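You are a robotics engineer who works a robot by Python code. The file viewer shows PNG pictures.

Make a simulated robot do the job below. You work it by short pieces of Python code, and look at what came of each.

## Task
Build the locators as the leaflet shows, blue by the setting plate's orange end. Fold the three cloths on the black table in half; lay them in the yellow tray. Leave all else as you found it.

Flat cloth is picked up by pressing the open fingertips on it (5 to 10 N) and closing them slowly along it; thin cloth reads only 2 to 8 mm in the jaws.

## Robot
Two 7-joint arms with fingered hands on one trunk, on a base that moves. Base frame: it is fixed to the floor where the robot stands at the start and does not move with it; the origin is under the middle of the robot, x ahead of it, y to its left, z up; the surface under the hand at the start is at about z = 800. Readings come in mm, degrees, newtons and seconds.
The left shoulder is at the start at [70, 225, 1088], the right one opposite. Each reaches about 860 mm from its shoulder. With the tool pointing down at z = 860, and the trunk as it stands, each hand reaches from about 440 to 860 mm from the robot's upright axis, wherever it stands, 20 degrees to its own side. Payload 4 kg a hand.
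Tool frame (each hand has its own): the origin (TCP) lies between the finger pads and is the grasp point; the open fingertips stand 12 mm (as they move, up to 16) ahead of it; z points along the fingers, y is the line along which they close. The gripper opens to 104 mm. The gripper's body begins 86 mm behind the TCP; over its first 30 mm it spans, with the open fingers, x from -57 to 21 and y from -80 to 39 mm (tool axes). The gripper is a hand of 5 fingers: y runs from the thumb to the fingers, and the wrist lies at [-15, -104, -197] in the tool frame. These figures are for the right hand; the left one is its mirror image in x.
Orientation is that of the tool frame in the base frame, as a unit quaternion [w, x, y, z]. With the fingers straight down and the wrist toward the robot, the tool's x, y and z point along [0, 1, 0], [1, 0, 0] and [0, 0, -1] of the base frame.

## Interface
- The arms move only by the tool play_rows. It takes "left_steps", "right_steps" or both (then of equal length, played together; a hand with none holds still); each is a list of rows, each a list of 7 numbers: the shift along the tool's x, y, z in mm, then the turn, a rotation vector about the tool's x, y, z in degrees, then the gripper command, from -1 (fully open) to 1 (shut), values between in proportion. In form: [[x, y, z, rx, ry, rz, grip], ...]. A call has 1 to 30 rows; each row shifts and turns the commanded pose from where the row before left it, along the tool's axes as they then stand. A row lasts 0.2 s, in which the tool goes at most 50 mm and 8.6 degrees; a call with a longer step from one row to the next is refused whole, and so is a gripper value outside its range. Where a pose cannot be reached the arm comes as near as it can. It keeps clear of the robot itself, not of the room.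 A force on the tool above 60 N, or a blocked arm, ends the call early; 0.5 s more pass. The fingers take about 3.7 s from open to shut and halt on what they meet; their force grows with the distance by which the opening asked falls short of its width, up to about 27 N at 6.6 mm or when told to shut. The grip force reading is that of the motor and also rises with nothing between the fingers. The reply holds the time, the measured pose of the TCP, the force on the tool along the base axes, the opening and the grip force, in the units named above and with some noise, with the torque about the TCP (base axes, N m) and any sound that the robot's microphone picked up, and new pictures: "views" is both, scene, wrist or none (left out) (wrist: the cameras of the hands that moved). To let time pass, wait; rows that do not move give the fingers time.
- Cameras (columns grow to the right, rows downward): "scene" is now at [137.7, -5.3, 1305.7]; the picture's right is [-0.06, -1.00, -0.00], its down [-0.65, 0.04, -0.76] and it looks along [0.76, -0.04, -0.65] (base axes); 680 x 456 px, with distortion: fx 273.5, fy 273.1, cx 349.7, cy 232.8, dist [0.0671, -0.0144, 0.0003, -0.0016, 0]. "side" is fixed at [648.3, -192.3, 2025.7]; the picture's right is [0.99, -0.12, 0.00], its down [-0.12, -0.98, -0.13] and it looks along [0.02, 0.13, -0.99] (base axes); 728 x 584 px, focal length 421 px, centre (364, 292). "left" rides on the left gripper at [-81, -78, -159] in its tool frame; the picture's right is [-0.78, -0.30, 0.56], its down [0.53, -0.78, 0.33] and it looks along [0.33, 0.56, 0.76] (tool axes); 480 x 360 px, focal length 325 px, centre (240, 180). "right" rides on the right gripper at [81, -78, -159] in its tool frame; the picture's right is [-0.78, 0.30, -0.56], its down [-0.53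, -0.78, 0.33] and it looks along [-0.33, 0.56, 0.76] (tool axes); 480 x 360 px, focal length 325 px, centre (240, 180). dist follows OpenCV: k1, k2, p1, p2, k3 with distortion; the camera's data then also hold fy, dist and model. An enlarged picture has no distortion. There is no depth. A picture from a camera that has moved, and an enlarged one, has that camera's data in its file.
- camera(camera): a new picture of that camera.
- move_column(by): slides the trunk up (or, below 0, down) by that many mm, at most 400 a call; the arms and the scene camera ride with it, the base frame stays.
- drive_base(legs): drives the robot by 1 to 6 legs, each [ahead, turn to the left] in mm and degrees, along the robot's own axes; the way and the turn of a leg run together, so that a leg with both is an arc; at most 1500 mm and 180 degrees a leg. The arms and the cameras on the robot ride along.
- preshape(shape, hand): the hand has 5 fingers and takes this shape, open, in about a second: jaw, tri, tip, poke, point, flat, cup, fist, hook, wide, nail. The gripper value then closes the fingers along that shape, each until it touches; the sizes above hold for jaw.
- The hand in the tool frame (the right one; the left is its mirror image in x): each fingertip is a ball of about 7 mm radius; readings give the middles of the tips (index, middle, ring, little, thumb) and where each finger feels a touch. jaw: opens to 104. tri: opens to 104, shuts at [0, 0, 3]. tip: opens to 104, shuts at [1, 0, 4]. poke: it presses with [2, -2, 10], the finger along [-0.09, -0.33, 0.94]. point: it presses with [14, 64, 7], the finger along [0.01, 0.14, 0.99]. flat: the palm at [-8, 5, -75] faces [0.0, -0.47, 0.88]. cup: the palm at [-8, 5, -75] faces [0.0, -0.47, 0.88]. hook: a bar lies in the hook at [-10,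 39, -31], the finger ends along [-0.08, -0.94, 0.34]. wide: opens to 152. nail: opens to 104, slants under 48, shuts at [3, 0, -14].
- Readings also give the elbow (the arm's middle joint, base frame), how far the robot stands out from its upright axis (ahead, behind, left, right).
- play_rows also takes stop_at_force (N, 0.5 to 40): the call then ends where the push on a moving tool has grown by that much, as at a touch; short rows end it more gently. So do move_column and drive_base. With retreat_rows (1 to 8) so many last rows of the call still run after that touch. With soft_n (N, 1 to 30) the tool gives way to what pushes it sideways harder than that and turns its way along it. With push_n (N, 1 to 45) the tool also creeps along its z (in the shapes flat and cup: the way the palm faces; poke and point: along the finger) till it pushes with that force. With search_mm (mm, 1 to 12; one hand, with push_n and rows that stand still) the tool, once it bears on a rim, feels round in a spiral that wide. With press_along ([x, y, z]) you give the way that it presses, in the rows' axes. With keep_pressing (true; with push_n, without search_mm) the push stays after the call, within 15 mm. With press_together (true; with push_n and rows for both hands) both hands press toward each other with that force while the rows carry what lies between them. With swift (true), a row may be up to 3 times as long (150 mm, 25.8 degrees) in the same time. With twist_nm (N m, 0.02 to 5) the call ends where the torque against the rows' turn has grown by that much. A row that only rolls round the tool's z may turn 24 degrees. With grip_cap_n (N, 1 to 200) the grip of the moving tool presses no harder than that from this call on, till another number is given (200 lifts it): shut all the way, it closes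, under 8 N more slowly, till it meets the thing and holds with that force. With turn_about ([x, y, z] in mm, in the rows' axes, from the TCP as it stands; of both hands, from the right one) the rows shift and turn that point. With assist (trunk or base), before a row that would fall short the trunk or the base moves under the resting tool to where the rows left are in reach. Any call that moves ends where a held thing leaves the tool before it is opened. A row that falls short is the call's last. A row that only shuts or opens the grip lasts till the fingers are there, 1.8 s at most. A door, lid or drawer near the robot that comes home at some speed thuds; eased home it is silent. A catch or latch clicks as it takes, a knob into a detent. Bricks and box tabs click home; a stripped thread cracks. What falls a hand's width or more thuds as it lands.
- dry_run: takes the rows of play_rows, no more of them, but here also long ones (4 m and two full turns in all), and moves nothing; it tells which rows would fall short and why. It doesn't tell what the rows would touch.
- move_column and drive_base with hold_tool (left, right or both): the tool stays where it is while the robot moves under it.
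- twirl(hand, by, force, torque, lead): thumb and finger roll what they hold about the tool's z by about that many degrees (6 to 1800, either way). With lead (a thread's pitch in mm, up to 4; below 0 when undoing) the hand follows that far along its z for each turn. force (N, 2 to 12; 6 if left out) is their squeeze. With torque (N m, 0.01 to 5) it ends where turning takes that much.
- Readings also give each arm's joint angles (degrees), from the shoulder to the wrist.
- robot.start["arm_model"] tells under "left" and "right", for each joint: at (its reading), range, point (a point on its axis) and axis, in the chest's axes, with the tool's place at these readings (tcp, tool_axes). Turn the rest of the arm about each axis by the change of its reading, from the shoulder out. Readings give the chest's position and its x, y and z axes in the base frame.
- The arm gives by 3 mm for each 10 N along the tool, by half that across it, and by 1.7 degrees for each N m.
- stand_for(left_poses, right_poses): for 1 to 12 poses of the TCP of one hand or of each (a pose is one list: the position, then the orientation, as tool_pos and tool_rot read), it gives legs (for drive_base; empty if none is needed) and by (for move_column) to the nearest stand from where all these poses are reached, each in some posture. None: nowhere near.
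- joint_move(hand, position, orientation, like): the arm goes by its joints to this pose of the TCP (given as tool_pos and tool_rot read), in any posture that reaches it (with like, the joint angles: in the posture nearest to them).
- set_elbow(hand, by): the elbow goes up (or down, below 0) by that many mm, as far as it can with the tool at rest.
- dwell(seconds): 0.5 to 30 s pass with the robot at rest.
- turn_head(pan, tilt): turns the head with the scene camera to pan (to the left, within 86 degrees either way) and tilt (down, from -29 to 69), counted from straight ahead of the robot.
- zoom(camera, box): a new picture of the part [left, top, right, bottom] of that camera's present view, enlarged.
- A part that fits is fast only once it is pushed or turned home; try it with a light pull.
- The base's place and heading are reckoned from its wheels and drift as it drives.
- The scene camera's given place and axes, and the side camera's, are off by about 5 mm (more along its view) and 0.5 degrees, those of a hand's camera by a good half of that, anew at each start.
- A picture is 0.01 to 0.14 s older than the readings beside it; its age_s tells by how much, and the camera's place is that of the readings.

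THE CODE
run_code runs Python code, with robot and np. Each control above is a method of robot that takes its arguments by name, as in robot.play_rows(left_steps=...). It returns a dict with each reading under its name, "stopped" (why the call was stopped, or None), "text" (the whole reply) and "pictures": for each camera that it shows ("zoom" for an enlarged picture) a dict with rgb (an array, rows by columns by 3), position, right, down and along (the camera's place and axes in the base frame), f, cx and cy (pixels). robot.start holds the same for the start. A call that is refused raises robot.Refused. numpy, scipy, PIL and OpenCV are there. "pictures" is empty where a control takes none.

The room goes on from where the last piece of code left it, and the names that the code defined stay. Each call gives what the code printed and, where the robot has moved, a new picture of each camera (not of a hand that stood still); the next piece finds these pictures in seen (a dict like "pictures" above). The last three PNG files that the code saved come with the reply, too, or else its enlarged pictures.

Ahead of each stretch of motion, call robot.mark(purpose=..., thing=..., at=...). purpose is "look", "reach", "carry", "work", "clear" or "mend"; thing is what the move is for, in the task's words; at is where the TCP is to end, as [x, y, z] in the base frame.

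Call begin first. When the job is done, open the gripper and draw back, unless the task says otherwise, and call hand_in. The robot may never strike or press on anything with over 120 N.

Request:
begin()

```text
The code runs in /workdir/runs/start0.
time_s: 0.0
left_tool_pos: [580.6, 158.5, 1044.4]
left_tool_rot: [0.0, 0.707, 0.707, -0.001]
left_wrist_force: [0.0, 0.0, 0.0]
left_ft_torque: [0.0, 0.0, 0.0]
left_gripper_width: 103.6
left_finger_force: 0.0
left_shape: jaw
left_fingertips: [[-6.0, 57.9, 2.3], [11.7, 58.9, 4.2], [27.8, 60.0, -0.1], [42.8, 57.3, -18.7], [0.0, -59.3, 3.2]]
left_joint angles: [90.0, 37.8, -62.0, 101.2, 62.7, -98.1, 54.3]
left_elbow: [341.0, 414.0, 1097.0]
right_tool_pos: [549.0, -267.7, 1052.7]
right_tool_rot: [-0.001, 0.708, 0.706, -0.001]
right_wrist_force: [0.0, 0.0, 0.0]
right_ft_torque: [0.0, 0.0, 0.0]
right_gripper_width: 103.6
right_finger_force: 0.2
right_shape: jaw
right_fingertips: [[5.7, 57.9, 3.2], [-10.2, 59.1, 3.3], [-27.8, 59.3, 0.1], [-43.3, 57.0, -18.8], [0.3, -59.7, 2.0]]
right_joint angles: [79.1, 50.9, -44.3, 107.3, 64.3, -102.4, 41.9]
right_elbow: [288.0, -472.0, 1060.0]
trunk travel left (down, up): [-583.0, 357.0]
robot x, y, heading: [-2.0, -0.6, 0.3]
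stands out: [660.0, 270.0, 490.0, 550.0]
chest position: [0.5, -0.1, 1087.7]
chest axes: [[1.0, 0.0001, -0.0004], [-0.0001, 1.0, 0.0001], [0.0004, -0.0001, 1.0]]
head pan, tilt: [-3.4, 40.6]
at 0 s; pictures: scene, right, left, side
```

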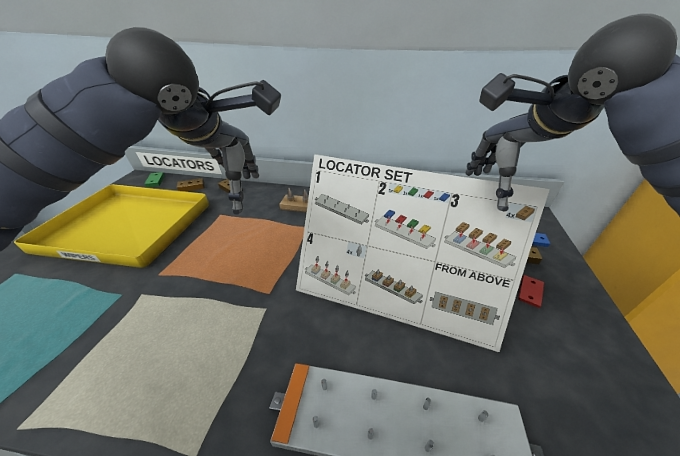

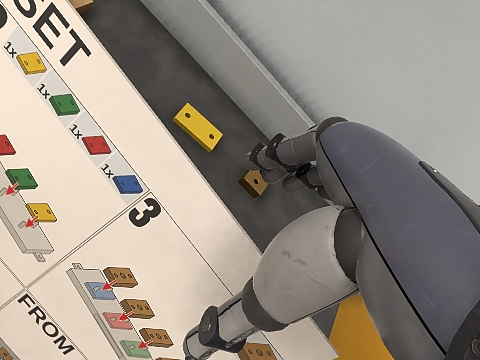

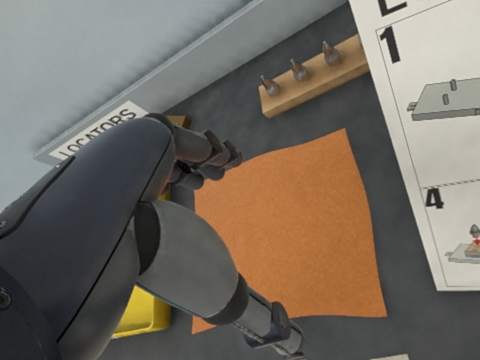

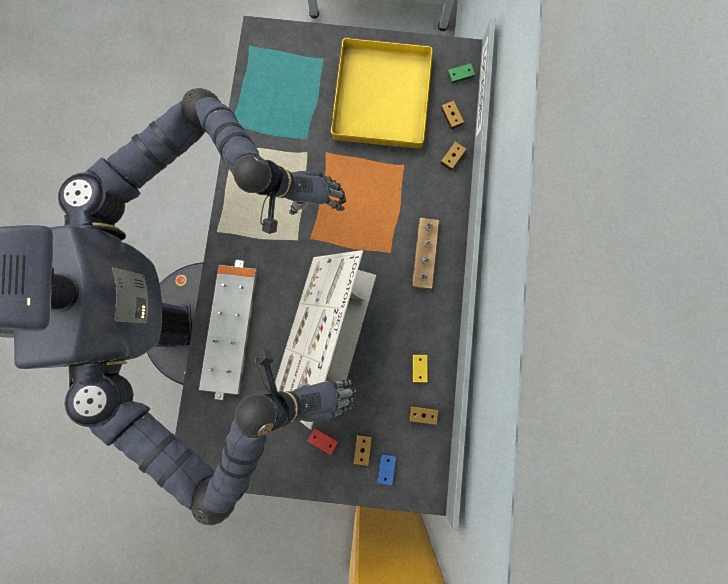

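```python
import numpy as np, cv2
from PIL import Image
print(robot.start.keys())
print(robot.start['arm_model'])
def save(name, rgb): Image.fromarray(np.asarray(rgb).astype(np.uint8)).save(name)
r=robot.zoom(camera='scene', box=[290,145,430,245]); save('a.png', r['pictures']['zoom']['rgb'])
print({k:v for k,v in r['pictures']['zoom'].items() if k!='rgb'}, r['pictures']['zoom']['rgb'].shape)
r=robot.zoom(camera='scene', box=[410,170,560,280]); save('b.png', r['pictures']['zoom']['rgb'])
r=robot.zoom(camera='scene', box=[290,225,440,335]); save('c.png', r['pictures']['zoom']['rgb'])
```

```text
dict_keys(['stopped', 'text', 'time_s', 'left_tool_pos', 'left_tool_rot', 'left_wrist_force', 'left_ft_torque', 'left_gripper_width', 'left_finger_force', 'left_shape', 'left_fingertips', 'left_joint angles', 'left_elbow', 'right_tool_pos', 'right_tool_rot', 'right_wrist_force', 'right_ft_torque', 'right_gripper_width', 'right_finger_force', 'right_shape', 'right_fingertips', 'right_joint angles', 'right_elbow', 'trunk travel left (down, up)', 'robot x, y, heading', 'stands out', 'chest position', 'chest axes', 'head pan, tilt', 'pictures', 'arm_model'])
{'left': {'at': [90.03, 37.84, -61.98, 101.23, 62.66, -98.1, 54.29], 'range': [[-66.0, 170.0], [-23.0, 147.0], [-147.0, 147.0], [2.0, 144.0], [-164.0, 164.0], [-115.0, 115.0], [-172.0, 172.0]], 'point': [[69.6, 155.1, 0.1], [69.6, 225.1, 0.1], [147.8, 285.8, 0.1], [341.0, 413.6, 9.7], [396.0, 343.2, 57.3], [475.4, 173.9, 154.6], [508.5, 173.8, 110.6]], 'axis': [[0.0, -1.0, 0.0001], [-0.001, 0.0001, 1.0], [-0.7897, -0.6134, -0.0007], [0.2891, -0.3711, -0.8824], [-0.3769, 0.8032, -0.4613], [-0.6489, -0.5843, -0.4873], [-0.6012, 0.0013, 0.7991]], 'slides': [False, False, False, False, False, False, False], 'tcp': [579.7, 158.6, -42.7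], 'tool_axes': [[0.0002, 1.0, -0.0015], [1.0, -0.0002, -0.0007], [-0.0007, -0.0015, -1.0]]}, 'right': {'at': [79.13, 50.87, -44.34, 107.25, 64.25, -102.4, 41.87], 'range': [[-66.0, 170.0], [-23.0, 147.0], [-147.0, 147.0], [2.0, 144.0], [-164.0, 164.0], [-115.0, 115.0], [-172.0, 172.0]], 'point': [[69.6, -154.9, 0.1], [69.6, -224.9, 0.1], [130.9, -301.7, -11.6], [287.5, -472.1, -27.0], [348.2, -419.6, 34.6], [443.7, -282.3, 162.9], [476.8, -282.4, 119.0]], 'axis': [[0.0, -1.0, 0.0001], [-0.1881, -0.0001, -0.9822], [0.6199, -0.7757, -0.1186], [-0.4134, -0.4513, 0.7908], [0.4531, 0.6514, 0.6086], [0.5318, -0.7454, 0.4019], [0.6015, -0.0016, -0.7989]], 'slides': [False, False, False, False, False, False, False], 'tcp': [548.1, -267.6, -34.4], 'tool_axes': [[0.0018, 1.0, -0.0006], [1.0, -0.0018, -0.0004], [-0.0004, -0.0006, -1.0]]}}
{'position': array([ 137.7,   -5.3, 1305.7]), 'right': array([-5.890e-02, -9.983e-01, -1.000e-04]), 'down': array([-0.6496,  0.0384, -0.7593]), 'along': array([ 0.758 , -0.0447, -0.6507]), 'f': 1250.2, 'cx': 293.0, 'cy': 399.4, 'age_s': 0.035} (455, 680, 3)
at 0 s; pictures: a.png, b.png, c.png
```

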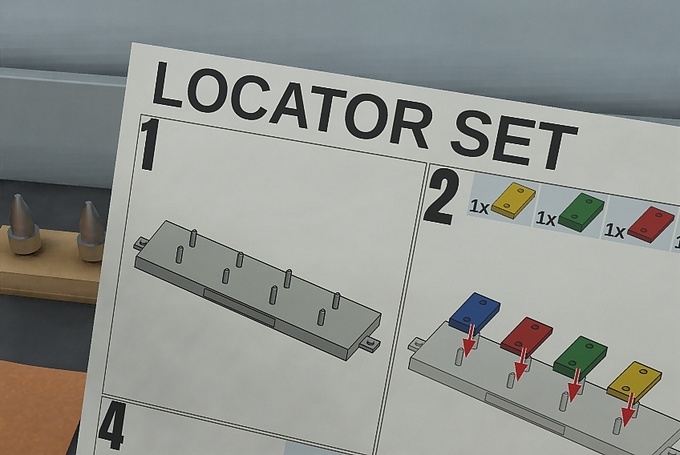

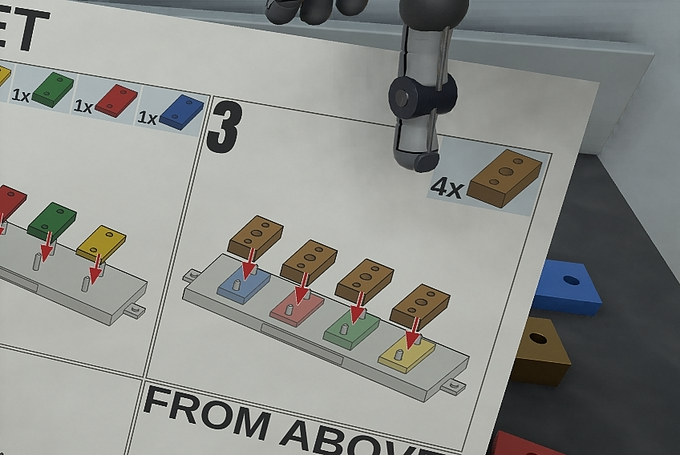

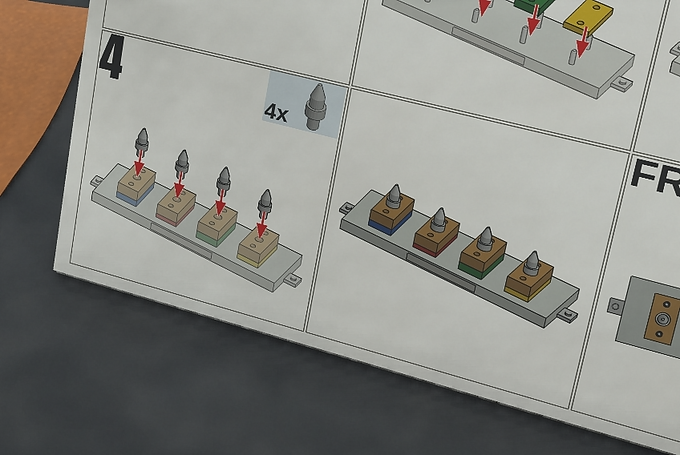

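```python
r=robot.zoom(camera='scene', box=[415,255,525,350]); save('a.png', r['pictures']['zoom']['rgb'])
r=robot.zoom(camera='scene', box=[255,345,555,456]); save('b.png', r['pictures']['zoom']['rgb'])
r=robot.zoom(camera='side', box=[170,240,380,420]); save('c.png', r['pictures']['zoom']['rgb'])
```

```text
at 0 s; pictures: a.png, b.png, c.png
```

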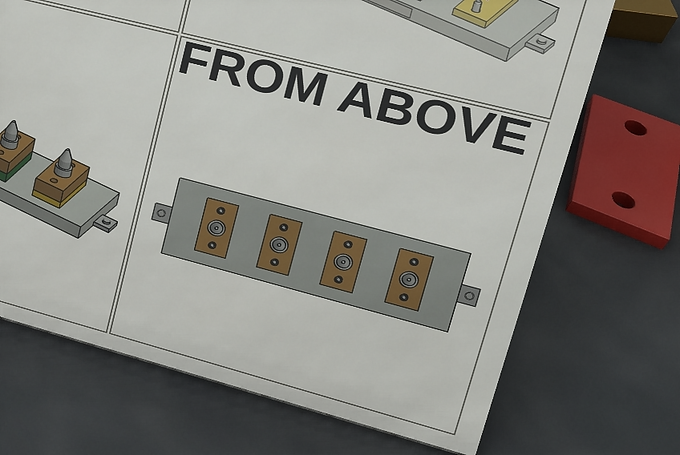

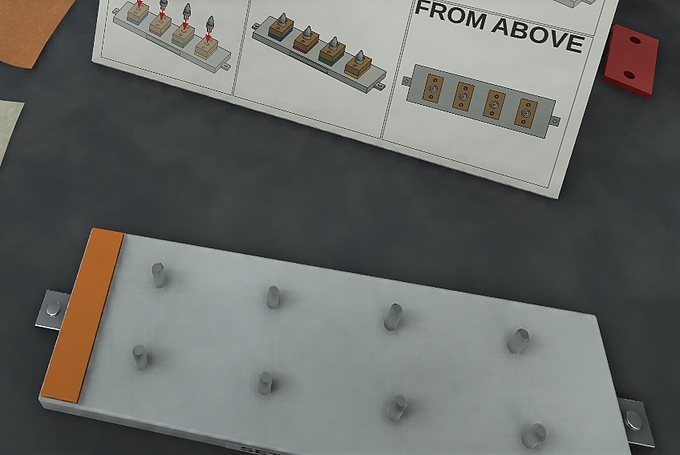

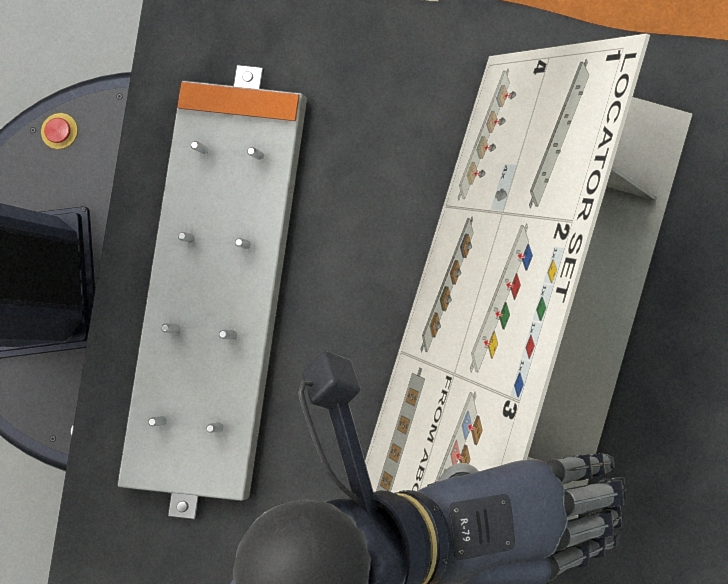

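```python
r=robot.zoom(camera='side', box=[280,340,480,510]); save('a.png', r['pictures']['zoom']['rgb'])
r=robot.zoom(camera='side', box=[380,40,520,300]); save('b.png', r['pictures']['zoom']['rgb'])
r=robot.zoom(camera='side', box=[200,20,460,270]); save('c.png', r['pictures']['zoom']['rgb'])
```

```text
at 0 s; pictures: a.png, b.png, c.png
```

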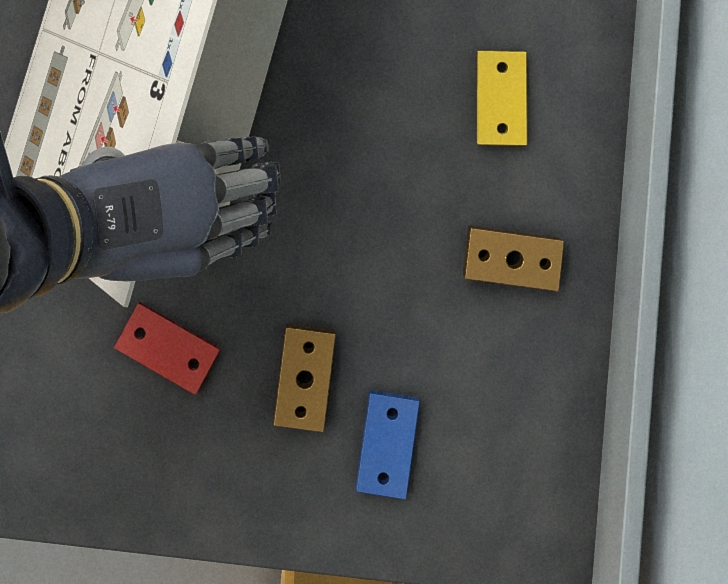

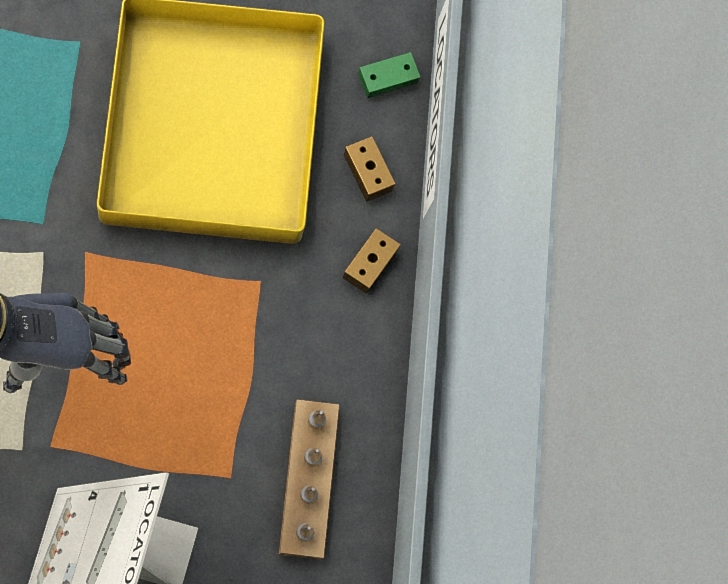

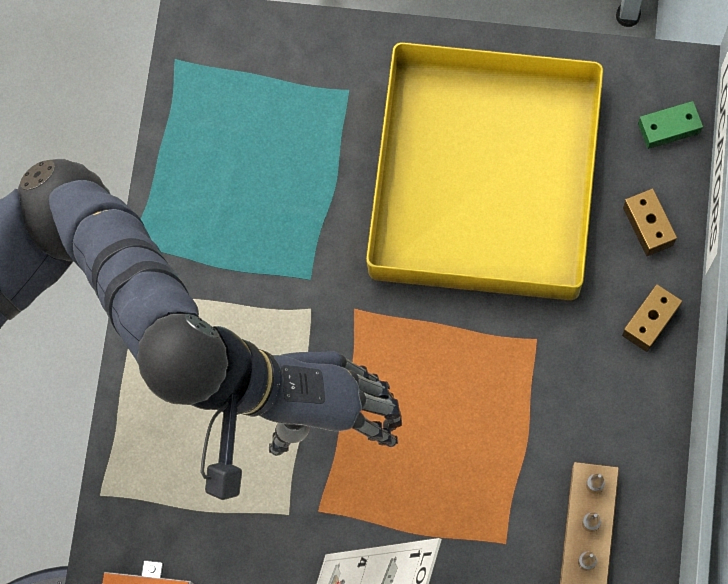

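```python
from scipy.spatial.transform import Rotation as Rot
import pickle
def ray(p,u,v):
    if 'dist' in p and p.get('dist') is not None and np.any(np.array(p['dist'])!=0):
        K=np.array([[p['f'],0,p['cx']],[0,p.get('fy',p['f']),p['cy']],[0,0,1.]])
        x,y=cv2.undistortPoints(np.array([[[u,v]]],float),K,np.array(p['dist'],float))[0,0]
    else:
        x=(u-p['cx'])/p['f']; y=(v-p['cy'])/p['f']
    d=np.array(p['along'])+x*np.array(p['right'])+y*np.array(p['down'])
    return np.array(p['position'],float), d/np.linalg.norm(d)
def onz(p,u,v,z):
    o,d=ray(p,u,v); return o+d*(z-o[2])/d[2]
def proj(p,X):
    X=np.asarray(X,float); q=X-np.array(p['position'])
    x=q@np.array(p['right']); y=q@np.array(p['down']); z=q@np.array(p['along'])
    x=x/z;y=y/z
    if 'dist' in p and p.get('dist') is not None:
        k1,k2,p1,p2,k3=p['dist']; r2=x*x+y*y; s=1+k1*r2+k2*r2*r2+k3*r2**3
        x,y=x*s+2*p1*x*y+p2*(r2+2*x*x), y*s+p1*(r2+2*y*y)+2*p2*x*y
    return np.stack([p['cx']+p['f']*x, p['cy']+p.get('fy',p['f'])*y],-1)
def tri(*obs):
    A=np.zeros((3,3));b=np.zeros(3);R=[]
    for p,u,v in obs:
        o,d=ray(p,u,v); M=np.eye(3)-np.outer(d,d); A+=M;b+=M@o;R.append((o,M))
    X=np.linalg.solve(A,b); return X,[float(np.linalg.norm(M@(X-o))) for o,M in R]
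def zoom(cam,box,name=None):
    p=robot.zoom(camera=cam,box=[int(round(x)) for x in box])['pictures']['zoom']
    if name: save(name,p['rgb'])
    return p
np.set_printoptions(precision=1,suppress=True,linewidth=160)
S0=robot.start['pictures']
print({k:v for k,v in S0['side'].items() if k!='rgb'})
print({k:v for k,v in S0['scene'].items() if k!='rgb'})
zA=zoom('scene',[265,355,405,456],'a.png')
zB=zoom('scene',[400,365,555,456],'b.png')
zC=zoom('side',[160,250,320,410],'c.png')
```

```text
{'position': array([ 648.3, -192.3, 2025.7]), 'right': array([ 1. , -0.1,  0. ]), 'down': array([-0.1, -1. , -0.1]), 'along': array([ 0. ,  0.1, -1. ]), 'f': 420.9, 'cx': 364.0, 'cy': 292.0, 'age_s': 0.03}
{'position': array([ 137.7,   -5.3, 1305.7]), 'right': array([-0.1, -1. , -0. ]), 'down': array([-0.6,  0. , -0.8]), 'along': array([ 0.8, -0. , -0.7]), 'f': 273.5, 'cx': 349.7, 'cy': 232.8, 'fy': 273.1, 'dist': array([ 0.1, -0. ,  0. , -0. ,  0. ]), 'model': 'radial', 'age_s': 0.035}
at 0 s; pictures: a.png, b.png, c.png
```

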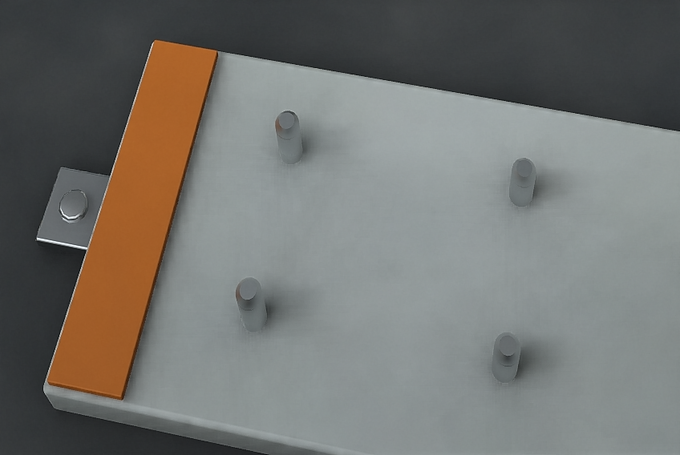

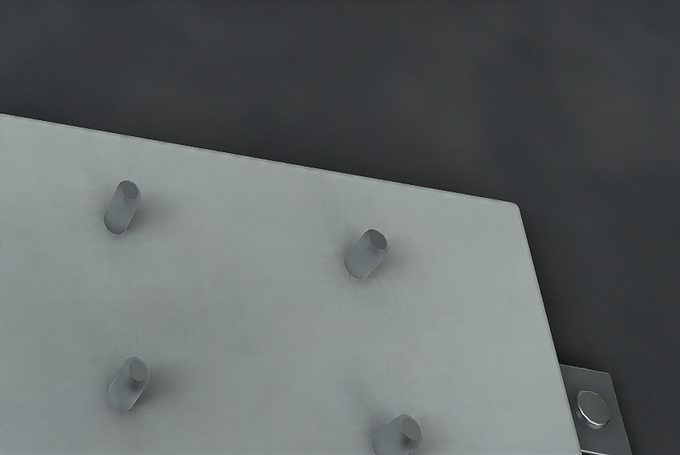

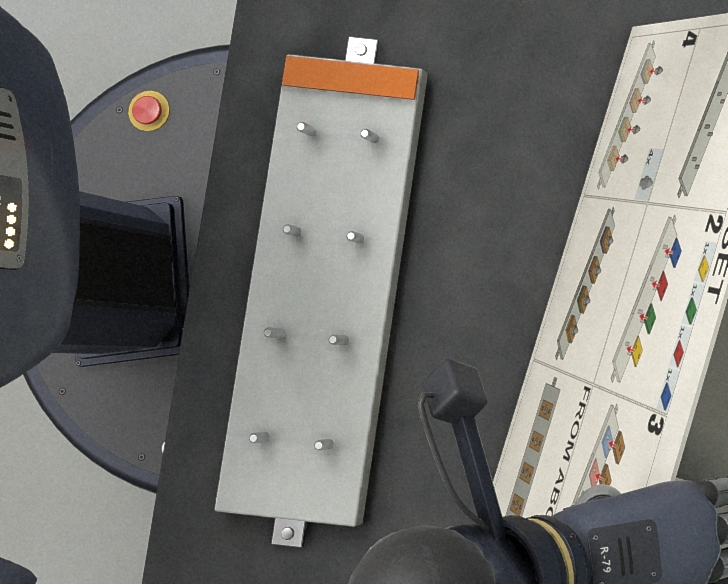

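```python
np.set_printoptions(precision=2,suppress=True,linewidth=160)
pairs={'d1f':((zA,287.5,120),(zC,365,133)),'d1n':((zA,248.5,289),(zC,301,127)),'d2f':((zA,524,166),(zC,351,236)),'d2n':((zA,507,344),(zC,287,229)),
'd3f':((zB,130,190),(zC,334,339)),'d3n':((zB,137,369),(zC,268,332)),'d4f':((zB,377,240),(zC,319,445)),'d4n':((zB,411,428),(zC,253.5,438)),
'c_or_far':((zA,155,41),(zC,418,69)),'c_or_near':((zA,48,383),(zC,286,55)),'cfar':((zB,518,205),(zC,358,526)),'screw':((zA,74,203),(zC,361,48)),'screw2':((zB,593,407),(zC,287,533))}
for k,v in pairs.items(): print(k,*tri(*v))
sd=S0['side']; sc=S0['scene']
P={'blue':(387,470),'red':(322,441),'yellow':(420,368),'green':(461,72),'b1':(363,450),'b2':(424,415),'b3':(453,113),'b4':(453,155),'pin1':(429,227),'pin4':(425,278),
'tabNL':(244,16),'tabFR':(446,514),'tabFL':(484,40),'tabNR':(176,433),'teal1':(249,46),'teal2':(324,58),'teal3':(308,139),'or1':(326,152),'or2':(404,165),'or3':(391,252),'or4':(311,239),'wh1':(308,152),'wh2':(299,240),'wh3':(218,232)}
for k,v in P.items(): print(k,onz(sd,*v,805))
print(tri((sc,220,214),(sd,404,165)), tri((sc,141,294),(sd,308,152)),tri((sc,221,214),(sd,404,165)),tri((sc,159,275),(sd,326,152)),tri((sc,271,293),(sd,311,239)), tri((sc,266,309),(sd,299,240)))
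print('leaflet', tri((sc,314,154),(sd,363,250)), tri((sc,296,290),(sd,313,257)), tri((sc,500,352),(sd,283,410)), tri((sc,549,189),(sd,312,429)))
```

```text
d1f [321.24  24.2  843.39] [0.09817185573619377, 0.098171855736248]
d1n [272.37  35.28 843.76] [0.41845935692638964, 0.4184593569263995]
d2f [303.14 -53.9  840.82] [0.4238959286858881, 0.423895928685858]
d2n [254.32 -42.46 840.41] [0.31596449607277594, 0.3159644960727636]
d3f [ 285.17 -131.79  846.21] [0.016972733941753693, 0.016972733941714814]
d3n [ 236.15 -120.27  847.46] [0.1163945394236224, 0.11639453942363139]
d4f [ 266.64 -209.48  843.13] [0.30302031514210737, 0.3030203151420754]
d4n [ 217.92 -198.31  843.76] [0.12611706380838417, 0.12611706380837814]
c_or_far [361.1   74.75 820.11] [0.14365075247480436, 0.14365075247480233]
c_or_near [257.65  98.67 820.6 ] [0.11874169352073616, 0.1187416935206947]
cfar [ 282.28 -275.24  815.84] [0.30382438383417, 0.3038243838339943]
screw [313.33 100.67 805.26] [0.09927706824755259, 0.09927706824763685]
screw2 [ 225.7 -273.8  809.1] [0.24718576125124997, 0.2471857612513447]
blue [ 670.49 -531.24  805.  ]
red [ 500.36 -432.19  805.  ]
yellow [ 800.31 -266.96  805.  ]
green [1057.4   625.77  805.  ]
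b1 [ 611.06 -470.26  805.  ]
b2 [ 793.15 -397.45  805.  ]
b3 [1011.58  492.35  805.  ]
b4 [990.82 356.37 805.  ]
pin1 [885.38 140.73 805.  ]
pin4 [851.55 -10.71 805.  ]
tabNL [396.4 904.2 805. ]
tabFR [ 815.55 -664.93  805.  ]
tabFL [1146.98  725.98  805.  ]
tabNR [  96.97 -360.41  805.  ]
teal1 [403.15 797.18 805.  ]
teal2 [634.88 726.58 805.  ]
teal3 [556.   462.63 805.  ]
or1 [606.25 413.84 805.  ]
or2 [837.66 342.94 805.  ]
or3 [762.65  79.02 805.  ]
or4 [531.54 147.53 805.  ]
wh1 [551.54 420.62 805.  ]
wh2 [495.78 148.89 805.  ]
wh3 [258.48 203.   805.  ]
(array([838.36, 346.83, 799.35]), [1.3115899410741438, 1.3115899410740701]) (array([550.07, 426.93, 797.43]), [2.376097128033482, 2.376097128033454]) (array([838.53, 345.38, 799.42]), [0.013410164210616906, 0.013410164210659157]) (array([605.84, 419.08, 794.91]), [0.21483013365259146, 0.21483013365234035]) (array([530.93, 149.06, 798.53]), [0.26270312436677273, 0.26270312436676724]) (array([494.07, 153.54, 791.89]), [0.9495887201377667, 0.949588720137807])
leaflet (array([ 674.18,   35.52, 1061.46]), [0.6653848868182926, 0.665384886818222]) (array([531.46,  92.77, 803.64]), [0.008157653576200923, 0.008157653576193585]) (array([ 393.01, -335.69,  746.58]), [7.336864846164408, 7.3368648461643815]) (array([ 512.48, -353.35, 1061.65]), [0.28351966535952, 0.2835196653595944])
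at 0 s; pictures: none, as the robot has not moved
```

```python
Z={}
Z['rb']=zoom('side',[300,410,420,506],'a.png')
Z['yb']=zoom('side',[365,345,485,441],'b.png')
Z['pins']=zoom('side',[366,205,486,301],'c.png')
```

```text
at 0 s; pictures: a.png, b.png, c.png
```

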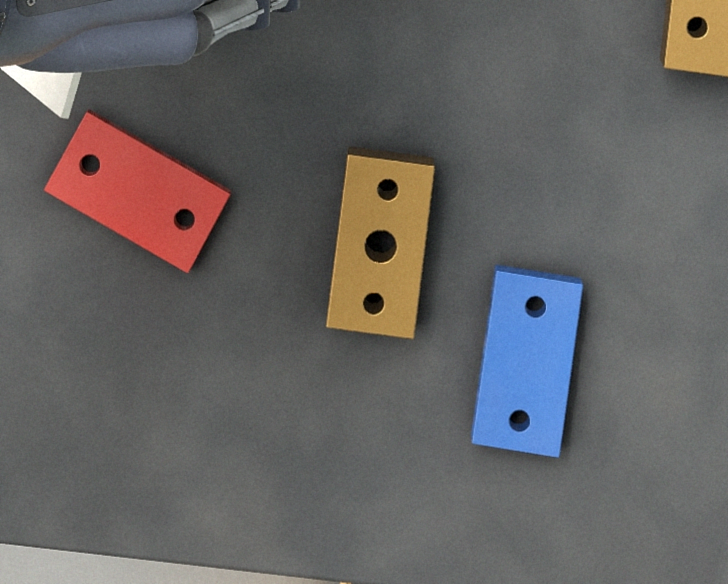

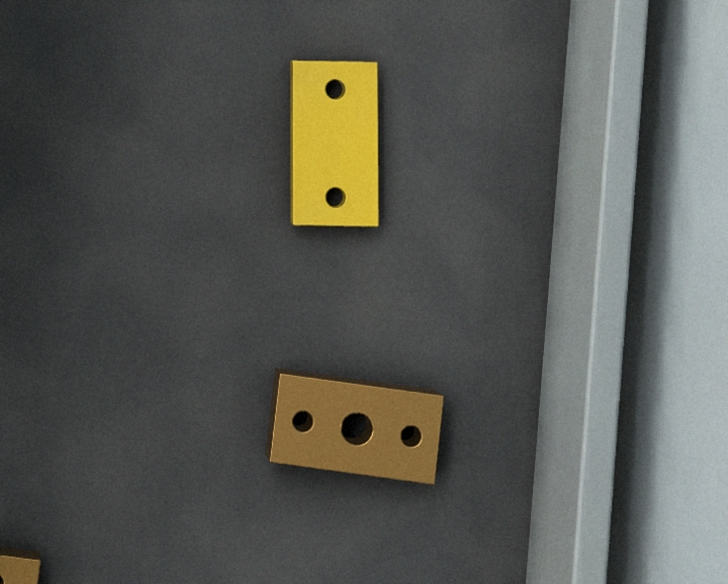

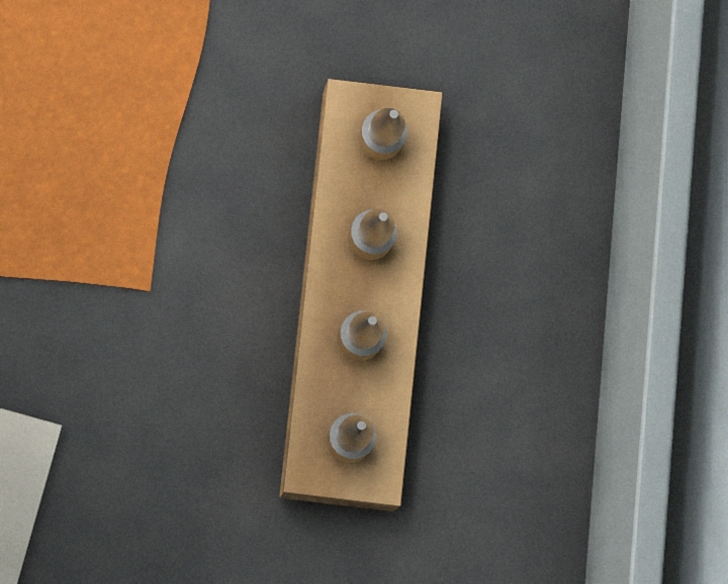

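```python
Z['gb']=zoom('side',[385,55,535,175],'a.png')
Z['pinsL']=zoom('left',[245,25,375,122],'b.png')
Z['pinsS']=zoom('scene',[265,175,325,220],'c.png')
```

```text
at 0 s; pictures: a.png, b.png, c.png
```

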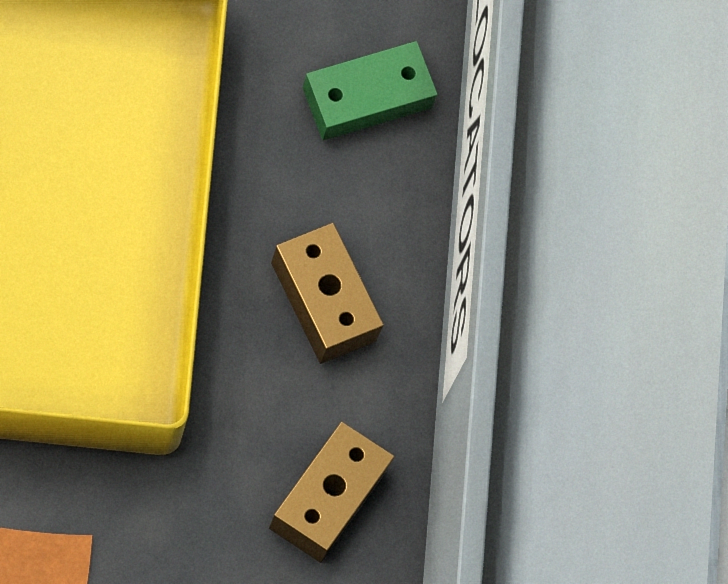

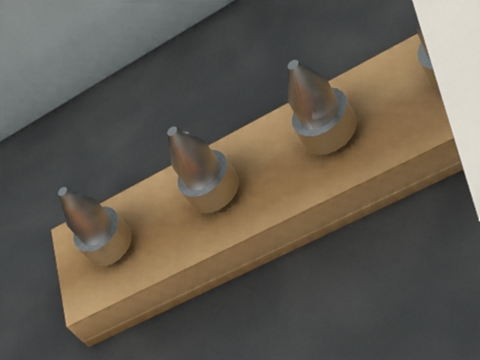

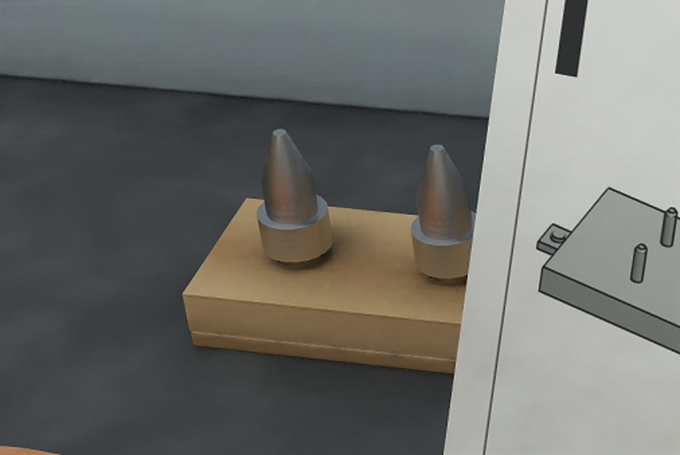

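```python
zp,zl,zs=Z['pins'],Z['pinsL'],Z['pinsS']
print('tip1',tri((zp,393.5,114),(zl,63,191),(zs,279.5,132)), tri((zp,393.5,114),(zs,279.5,132)))
print('tip2',tri((zp,383.5,216.5),(zl,172,131),(zs,437,147.5)))
print('tip3',tri((zp,372.5,321),(zl,293,65)))
print('collar top1',tri((zp,384,131),(zl,96,229),(zs,293,210)))
print('rack',tri((zp,328,79),(zl,68,325),(zs,184,294)), tri((zp,442,92),(zl,52,231),(zs,247,198)))
print('rack bottom',tri((zl,89,347),(zs,194,345)))
def part(p,cs,hs,z):
    C=np.array([onz(p,*c,z) for c in cs]);H=np.array([onz(p,*h,z) for h in hs])
    d=H[-1]-H[0]
    print(' centre',C.mean(0),H.mean(0),'sides',[round(float(np.linalg.norm(C[i]-C[(i+1)%4])),1) for i in range(4)],'holes',round(float(np.linalg.norm(d)),1),'ang',round(float(np.degrees(np.arctan2(d[1],d[0]))),1))
print('red');part(Z['rb'],[(87,112),(230,194),(189,272),(45,191)],[(90,165),(184,219)],808)
print('b1');part(Z['rb'],[(348,154),(434,165),(414,338),(327,327)],[(387.5,189),(380.5,246),(373.5,303)],822)
print('blue');part(Z['rb'],[(496,272),(582,283),(559,457),(472,444)],[(535.5,306.5),(519,420.5)],812)
print('yel');part(Z['yb'],[(292,61),(377,62),(378,226),(293,225)],[(335,89),(335.5,197)],808)
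print('b2');part(Z['yb'],[(280,374),(443,395),(434,484),(271,462)],[(302.5,421),(357,428.5),(411,436)],822)
print('green');part(Z['gb'],[(306,74),(417,41),(437,95),(326,126)],[(335,94.5),(408,73)],814)
print('b3');part(Z['gb'],[(277,246),(333,223),(383,325),(326,348)],[(313,251),(329.5,285),(346,319)],822)
print('b4');part(Z['gb'],[(343,422),(394,456),(327,550),(275,516)],[(356.5,454.5),(334.5,485.5),(312,516)],822)
```

```text
tip1 (array([881.65, 134.45, 863.16]), [1.0303310358491085, 5.3469686410864, 4.954566518851734]) (array([881.72, 136.73, 858.4 ]), [1.4318450542612935, 1.4318450542612897])
tip2 (array([869.88,  86.28, 863.01]), [1.037582205917059, 4.958799527929787, 4.634118016702998])
tip3 (array([855.69,  36.07, 870.3 ]), [0.5389758674930802, 0.5389758674931503])
collar top1 (array([881.66, 134.46, 835.1 ]), [1.120953488162228, 5.414230909248727, 4.857375393622508])
rack (array([861.78, 167.96, 818.78]), [1.3755777482807119, 6.022079094856203, 5.114952787164151]) (array([915.76, 154.89, 818.44]), [1.0275043606850864, 5.504157916633441, 4.984713396611303])
rack bottom (array([889.  , 174.75, 775.98]), [3.647315837222874, 3.647315837222859])
red
 centre [ 502.46 -433.24  808.  ] [ 502.15 -433.15  808.  ] sides [75.6, 39.0, 75.5, 39.8] holes 49.6 ang -35.9
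b1
 centre [ 610.82 -467.23  822.  ] [ 610.68 -467.33  822.  ] sides [39.4, 75.8, 39.5, 75.8] holes 50.0 ang -104.3
blue
 centre [ 670.18 -528.75  812.  ] [ 670.19 -528.63  812.  ] sides [39.5, 76.2, 39.7, 75.4] holes 50.0 ang -106.1
yel
 centre [ 800.38 -268.12  808.  ] [ 800.52 -267.99  808.  ] sides [40.1, 75.9, 39.8, 75.9] holes 50.0 ang -97.8
b2
 centre [ 790.51 -395.9   822.  ] [ 790.45 -395.83  822.  ] sides [75.2, 39.8, 74.9, 39.4] holes 50.0 ang -14.7
green
 centre [1055.99  619.02  814.  ] [1056.    619.16  814.  ] sides [75.9, 39.5, 75.1, 38.1] holes 49.8 ang 10.5
b3
 centre [1005.96  480.77  822.  ] [1005.86  481.03  822.  ] sides [39.1, 74.9, 39.4, 74.6] holes 49.8 ang -74.0
b4
 centre [989.   348.51 822.  ] [988.77 348.89 822.  ] sides [38.4, 75.3, 38.6, 75.8] holes 49.6 ang -132.6
at 0 s; pictures: none, as the robot has not moved
```

```python
AM=robot.start['arm_model']
def fk(side,q,full=False):
    m=AM[side]; R=np.eye(3); t=np.zeros(3); pts=[];axs=[]
    for i in range(7):
        a=np.array(m['axis'][i]);a=a/np.linalg.norm(a); p=np.array(m['point'][i])
        pts.append(R@p+t);axs.append(R@a)
        Ri=Rot.from_rotvec(a*np.radians(q[i]-m['at'][i])).as_matrix()
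        t=R@(p-Ri@p)+t; R=R@Ri
    P=R@np.array(m['tcp'])+t; Rt=R@np.array(m['tool_axes']).T
    return (P,Rt,np.array(pts),np.array(axs)) if full else (P,Rt)
def q2R(q): return Rot.from_quat([q[1],q[2],q[3],q[0]]).as_matrix()
def R2q(R):
    x,y,z,w=Rot.from_matrix(R).as_quat(); return [float(w),float(x),float(y),float(z)]
def Rdown(yaw):
    c,s=np.cos(np.radians(yaw)),np.sin(np.radians(yaw))
    return np.array([[-s,c,0],[c,s,0],[0,0,-1.]]).T
print(Rdown(0), R2q(Rdown(0)))
for s in ['left','right']:
    P,R,pts,axs=fk(s,[0,0,0,0,0,0,0],True); print(s,P,'\n',R,'\n',pts,'\n',axs)
r=robot.dry_run(right_steps=[[-200,100,100,0,0,0,-1],[0,0,100,0,0,0,-1]])
print(r)
def pose(p,yaw): return [float(x) for x in p]+R2q(Rdown(yaw))
r=robot.stand_for(right_poses=[pose([670,-529,808],-16),pose([297,30,830],77),pose([800,-268,808],-8),pose([242,-204,830],77)])
print(r)
r=robot.stand_for(right_poses=[pose([670,-529,808],74),pose([297,30,830],-13),pose([800,-268,808],82),pose([242,-204,830],-13)])
print(r)
```

```text
[[-0.  1.  0.]
 [ 1.  0.  0.]
 [ 0.  0. -1.]] [0.0, 0.7071067811865475, 0.7071067811865475, 0.0]
left [  34.69  210.03 -860.31] 
 [[-0.   0.8 -0.6]
 [ 1.  -0.  -0. ]
 [-0.  -0.6 -0.8]] 
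 [[  69.6   155.1     0.1 ]
 [  69.61  225.1     0.09]
 [  69.58  225.05  -98.9 ]
 [  89.64  225.08 -329.87]
 [  69.7   225.05 -429.12]
 [  69.87  225.04 -639.91]
 [  69.91  225.01 -694.97]] 
 [[ 0. -1.  0.]
 [ 1.  0.  0.]
 [-0.  0.  1.]
 [ 0. -1.  0.]
 [-0.  0.  1.]
 [ 0. -1.  0.]
 [-0.  0.  1.]]
right [  34.93 -209.89 -860.32] 
 [[ 0.   0.8 -0.6]
 [ 1.   0.   0. ]
 [ 0.  -0.6 -0.8]] 
 [[  69.6  -154.9     0.1 ]
 [  69.59 -224.9     0.11]
 [  69.67 -224.97  -98.85]
 [  89.82 -224.95 -329.92]
 [  69.96 -224.88 -429.12]
 [  70.1  -224.89 -639.91]
 [  70.15 -224.92 -694.89]] 
 [[ 0. -1.  0.]
 [-1. -0. -0.]
 [ 0. -0. -1.]
 [-0. -1.  0.]
 [ 0.  0. -1.]
 [-0. -1. -0.]
 [ 0.  0. -1.]]
{'stopped': None, 'text': 'every row is in reach\nright fingertips at the last pose, as now bent (base frame): [[706.0, -462.0, 850.0], [707.0, -479.0, 849.0], [707.0, -496.0, 853.0], [705.0, -511.0, 872.0], [589.0, -468.0, 851.0]]', 'every row is in reach': '', 'right fingertips at the last pose, as now bent (base frame)': [[706.0, -462.0, 850.0], [707.0, -479.0, 849.0], [707.0, -496.0, 853.0], [705.0, -511.0, 872.0], [589.0, -468.0, 851.0]], 'pictures': {}}
{'stopped': None, 'text': 'legs: [[150.0, 0.0], [0.0, 15.0]]\nby: 200.0', 'legs': [[150.0, 0.0], [0.0, 15.0]], 'by': 200.0, 'pictures': {}}
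{'stopped': None, 'text': 'legs: [[0.0, -26.6], [167.7, 0.0], [0.0, 41.6]]\nby: 200.0', 'legs': [[0.0, -26.6], [167.7, 0.0], [0.0, 41.6]], 'by': 200.0, 'pictures': {}}
at 0 s; pictures: scene, side
```

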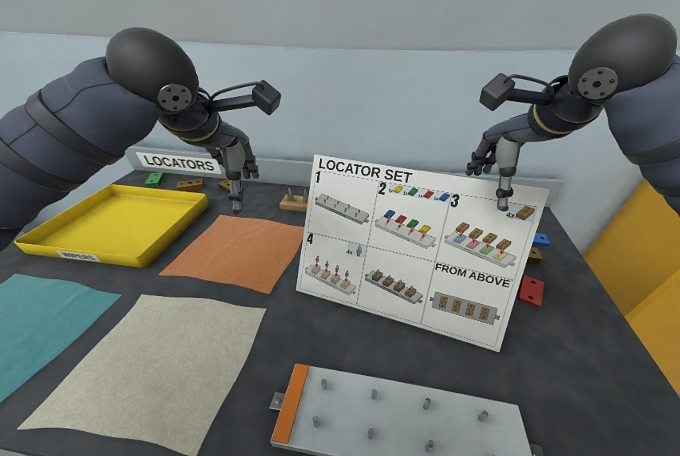

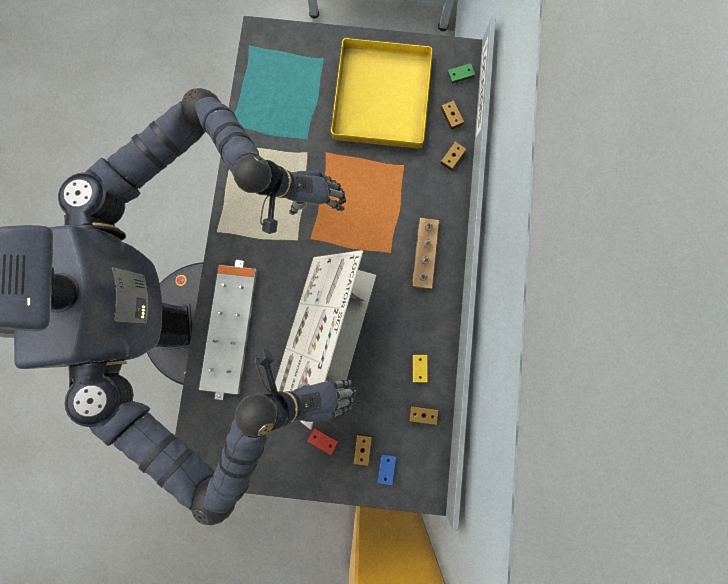

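```python
TA=np.radians(-13.1); U=np.array([np.cos(TA),np.sin(TA),0]); V=np.array([-np.sin(TA),np.cos(TA),0])
def uv(p): p=np.asarray(p,float); return np.array([p@U,p@V,p[2]])
def xy(u,v,z): return u*U+v*V+np.array([0,0,z])
for z in (100,200,300): print('col',z,onz(zC,185,270,z),onz(zC,178,200,z),onz(zC,180,350,z),'estop',onz(zC,148,110,z),'rim',onz(zC,228,45,z),onz(zC,155,490,z))
for z in (800,850,900,950,1000): print('trunk',z,onz(zC,80,270,z))
print('edge',uv(onz(zC,236,0,798)),uv(onz(zC,143,584,798)))
g=Z['gb']; print('wall base',uv(onz(g,467,0,798)),uv(onz(g,424,584,798)),uv(onz(Z['yb'],571,0,798)),uv(onz(Z['yb'],527,584,798)))
for z in (850,880,900): print('wall top',z,uv(onz(g,498,0,z)),uv(onz(g,459,584,z)),uv(onz(Z['yb'],617,0,z)))
z1=zoom('side',[0,130,300,470],'a.png')
z2=zoom('side',[260,230,420,440],'b.png')
z3=zoom('scene',[100,130,260,230],'c.png')
```

```text
col 100 [-122.66   15.03  100.  ] [-125.35  104.1   100.  ] [-135.68  -83.46  100.  ] estop [-155.3  223.5  100. ] rim [-48.42 294.93 100.  ] [-177.83 -250.14  100.  ]
col 200 [-82.63   4.27 200.  ] [-85.17  88.71 200.  ] [-94.96 -89.11 200.  ] estop [-113.57  201.91  200.  ] rim [-12.24 269.63 200.  ] [-134.93 -247.14  200.  ]
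col 300 [-42.59  -6.5  300.  ] [-45.    73.31 300.  ] [-54.25 -94.76 300.  ] estop [-71.84 180.31 300.  ] rim [ 23.94 244.33 300.  ] [ -92.03 -244.14  300.  ]
trunk 800 [ 74.55 -50.03 800.  ]
trunk 850 [ 97.96 -55.84 850.  ]
trunk 900 [121.36 -61.64 900.  ]
trunk 950 [144.77 -67.45 950.  ]
trunk 1000 [ 168.17  -73.25 1000.  ]
edge [172.66 199.25 798.  ] [ 172.71 -267.4   798.  ]
wall base [948.85 920.08 798.  ] [949.3  516.47 798.  ] [947.77  -1.21 798.  ] [ 947.68 -271.06  798.  ]
wall top 850 [956.61 881.44 850.  ] [958.68 495.1  850.  ] [957.12  -0.66 850.  ]
wall top 880 [949.43 857.92 880.  ] [951.44 481.44 880.  ] [949.92  -1.67 880.  ]
wall top 900 [944.64 842.24 900.  ] [946.61 472.33 900.  ] [945.12  -2.35 900.  ]
at 0 s; pictures: a.png, b.png, c.png
```

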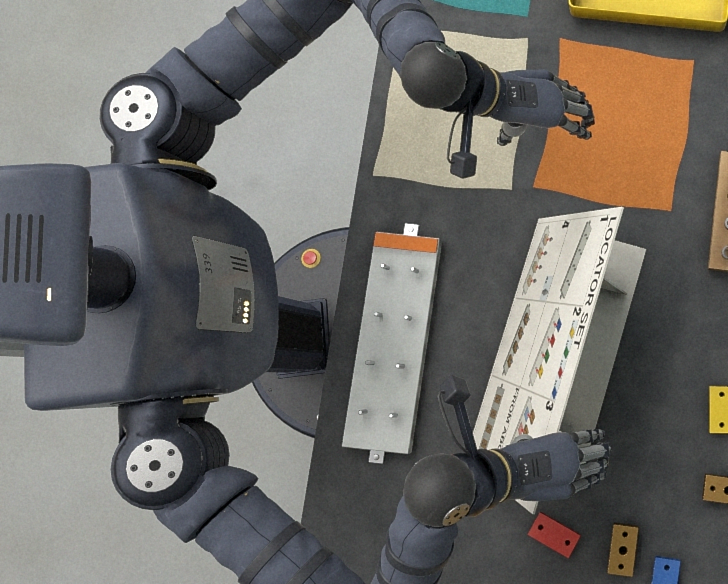

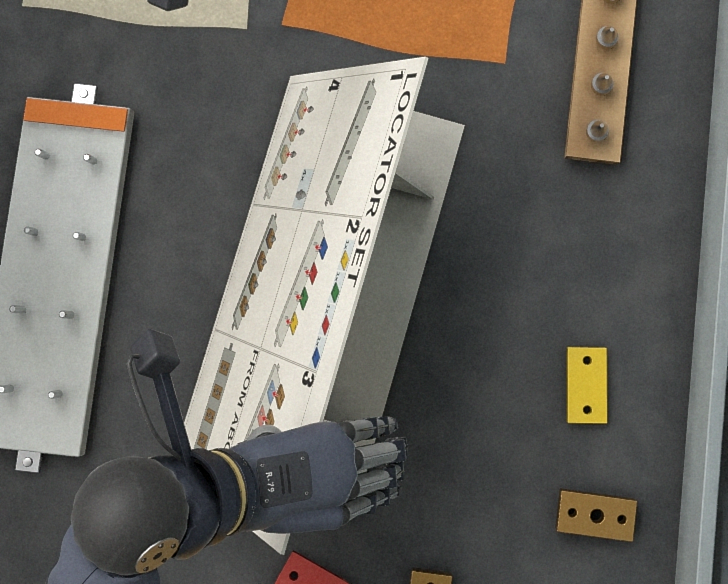

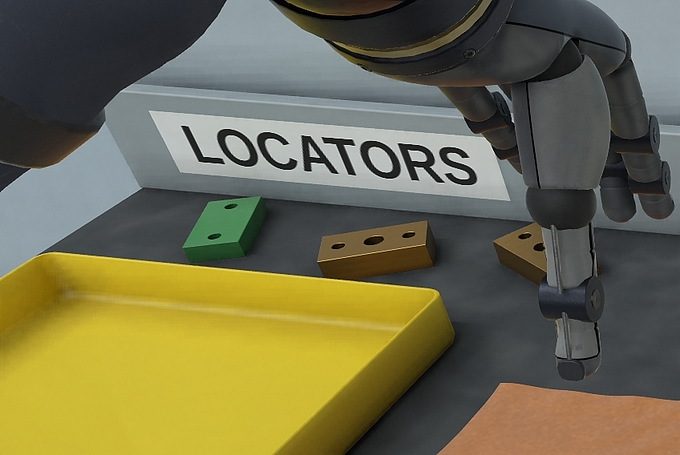

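```python
Z0={s:fk(s,[0]*7,True) for s in ['left','right']}
LIM=np.array(AM['left']['range'])
def ik_all(side,P,R,sw=np.arange(-180,180,5.)):
    # P,R in chest frame. returns q (n,7), elbow (n,3), wrist, swivel
    P0,R0,pts,axs=Z0[side]; S=pts[1];E0=pts[3];W0=pts[5]
    W=P+R@(R0.T@(W0-P0)); d=np.linalg.norm(W-S)
    a=E0-S;b=W0-E0; la=np.hypot(a[0],a[2]);lb=np.hypot(b[0],b[2])
    c=(d*d-la*la-lb*lb)/(2*la*lb)
    if abs(c)>1: return None
    q4=np.arccos(c)+np.arctan2(a[0],-a[2])-np.arctan2(b[0],-b[2])
    R4=Rot.from_rotvec(np.array([0,-1,0])*q4).as_matrix()
    w=a+R4@b; n0=w/np.linalg.norm(w); e0=a-(a@n0)*n0; e0/=np.linalg.norm(e0); F0=np.array([n0,e0,np.cross(n0,e0)]).T
    n=(W-S)/d; dn=np.array([0,0,-1.]); dn=dn-(dn@n)*n; dn/=np.linalg.norm(dn); sg=1 if side=='left' else -1
    out=sg*np.cross(n,dn)
    t=np.radians(sw)[:,None]; e=np.cos(t)*dn+np.sin(t)*out
    F=np.stack([np.tile(n,(len(sw),1)),e,np.cross(n,e)],-1); Rs=F@F0.T
    eu=Rot.from_matrix(Rs).as_euler('YXZ',degrees=True)
    Rw=np.transpose(Rs@R4,(0,2,1))@(R@R0.T)
    ew=Rot.from_matrix(Rw).as_euler('ZYZ',degrees=True)
    wrap=lambda x:(x+180)%360-180
    Q=[];E=[];SW=[]
    for k1 in (0,1):
        e1=eu if k1==0 else np.stack([eu[:,0]+180,180-eu[:,1],eu[:,2]+180],1)
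        for k2 in (0,1):
            e2=ew if k2==0 else np.stack([ew[:,0]+180,-ew[:,1],ew[:,2]+180],1)
            q=wrap(np.stack([-e1[:,0],sg*e1[:,1],sg*e1[:,2],np.full(len(sw),np.degrees(q4)),sg*e2[:,0],-e2[:,1],sg*e2[:,2]],1))
            Q.append(q);E.append(S+Rs@a);SW.append(sw)
    Q=np.vstack(Q);E=np.vstack(E);SW=np.concatenate(SW)
    m=np.minimum(Q-LIM[:,0],LIM[:,1]-Q).min(1); ok=m>0
    if not ok.any(): return None
    return dict(q=Q[ok],E=E[ok],W=W,S=S,sw=SW[ok],m=m[ok])
import warnings; warnings.filterwarnings('ignore')
for s in ['left','right']:
    r=ik_all(s,np.array(AM[s]['tcp']),np.array(AM[s]['tool_axes']).T)
    i=np.argmin(np.abs(r['q']-AM[s]['at']).sum(1)); print(r['q'][i],r['E'][i],r['sw'][i],fk(s,r['q'][i])[0], sorted(set(r['sw'])))
zb=z2
print('leaf base',uv(onz(z2,464,125,802)),uv(onz(z2,290,76,802)),uv(onz(z2,427,58,1061)),uv(onz(z2,283,552,1061)))
```

```text
[ 89.54  37.64 -61.24 101.22  62.27 -98.55  54.03] [341.71 412.68   7.53] 70.0 [579.71 158.81 -42.44] [np.float64(45.0), np.float64(50.0), np.float64(55.0), np.float64(60.0), np.float64(65.0), np.float64(70.0), np.float64(75.0), np.float64(80.0), np.float64(85.0), np.float64(90.0), np.float64(95.0), np.float64(100.0), np.float64(105.0), np.float64(110.0), np.float64(115.0), np.float64(120.0), np.float64(125.0), np.float64(130.0), np.float64(135.0), np.float64(140.0)]
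[  79.62   51.21  -45.06  107.25   64.63 -101.99   42.05] [ 286.51 -473.17  -25.05] 60.0 [ 548.01 -267.76  -34.33] [np.float64(45.0), np.float64(50.0), np.float64(55.0), np.float64(60.0), np.float64(65.0), np.float64(70.0), np.float64(75.0), np.float64(80.0), np.float64(85.0), np.float64(90.0), np.float64(95.0), np.float64(100.0), np.float64(105.0), np.float64(110.0), np.float64(115.0), np.float64(120.0), np.float64(125.0), np.float64(130.0), np.float64(135.0), np.float64(140.0)]
leaf base [687.62 177.   802.  ] [497.7  210.25 802.  ] [ 648.15  184.69 1061.  ] [ 576.47 -227.57 1061.  ]
at 0 s; pictures: none, as the robot has not moved
```

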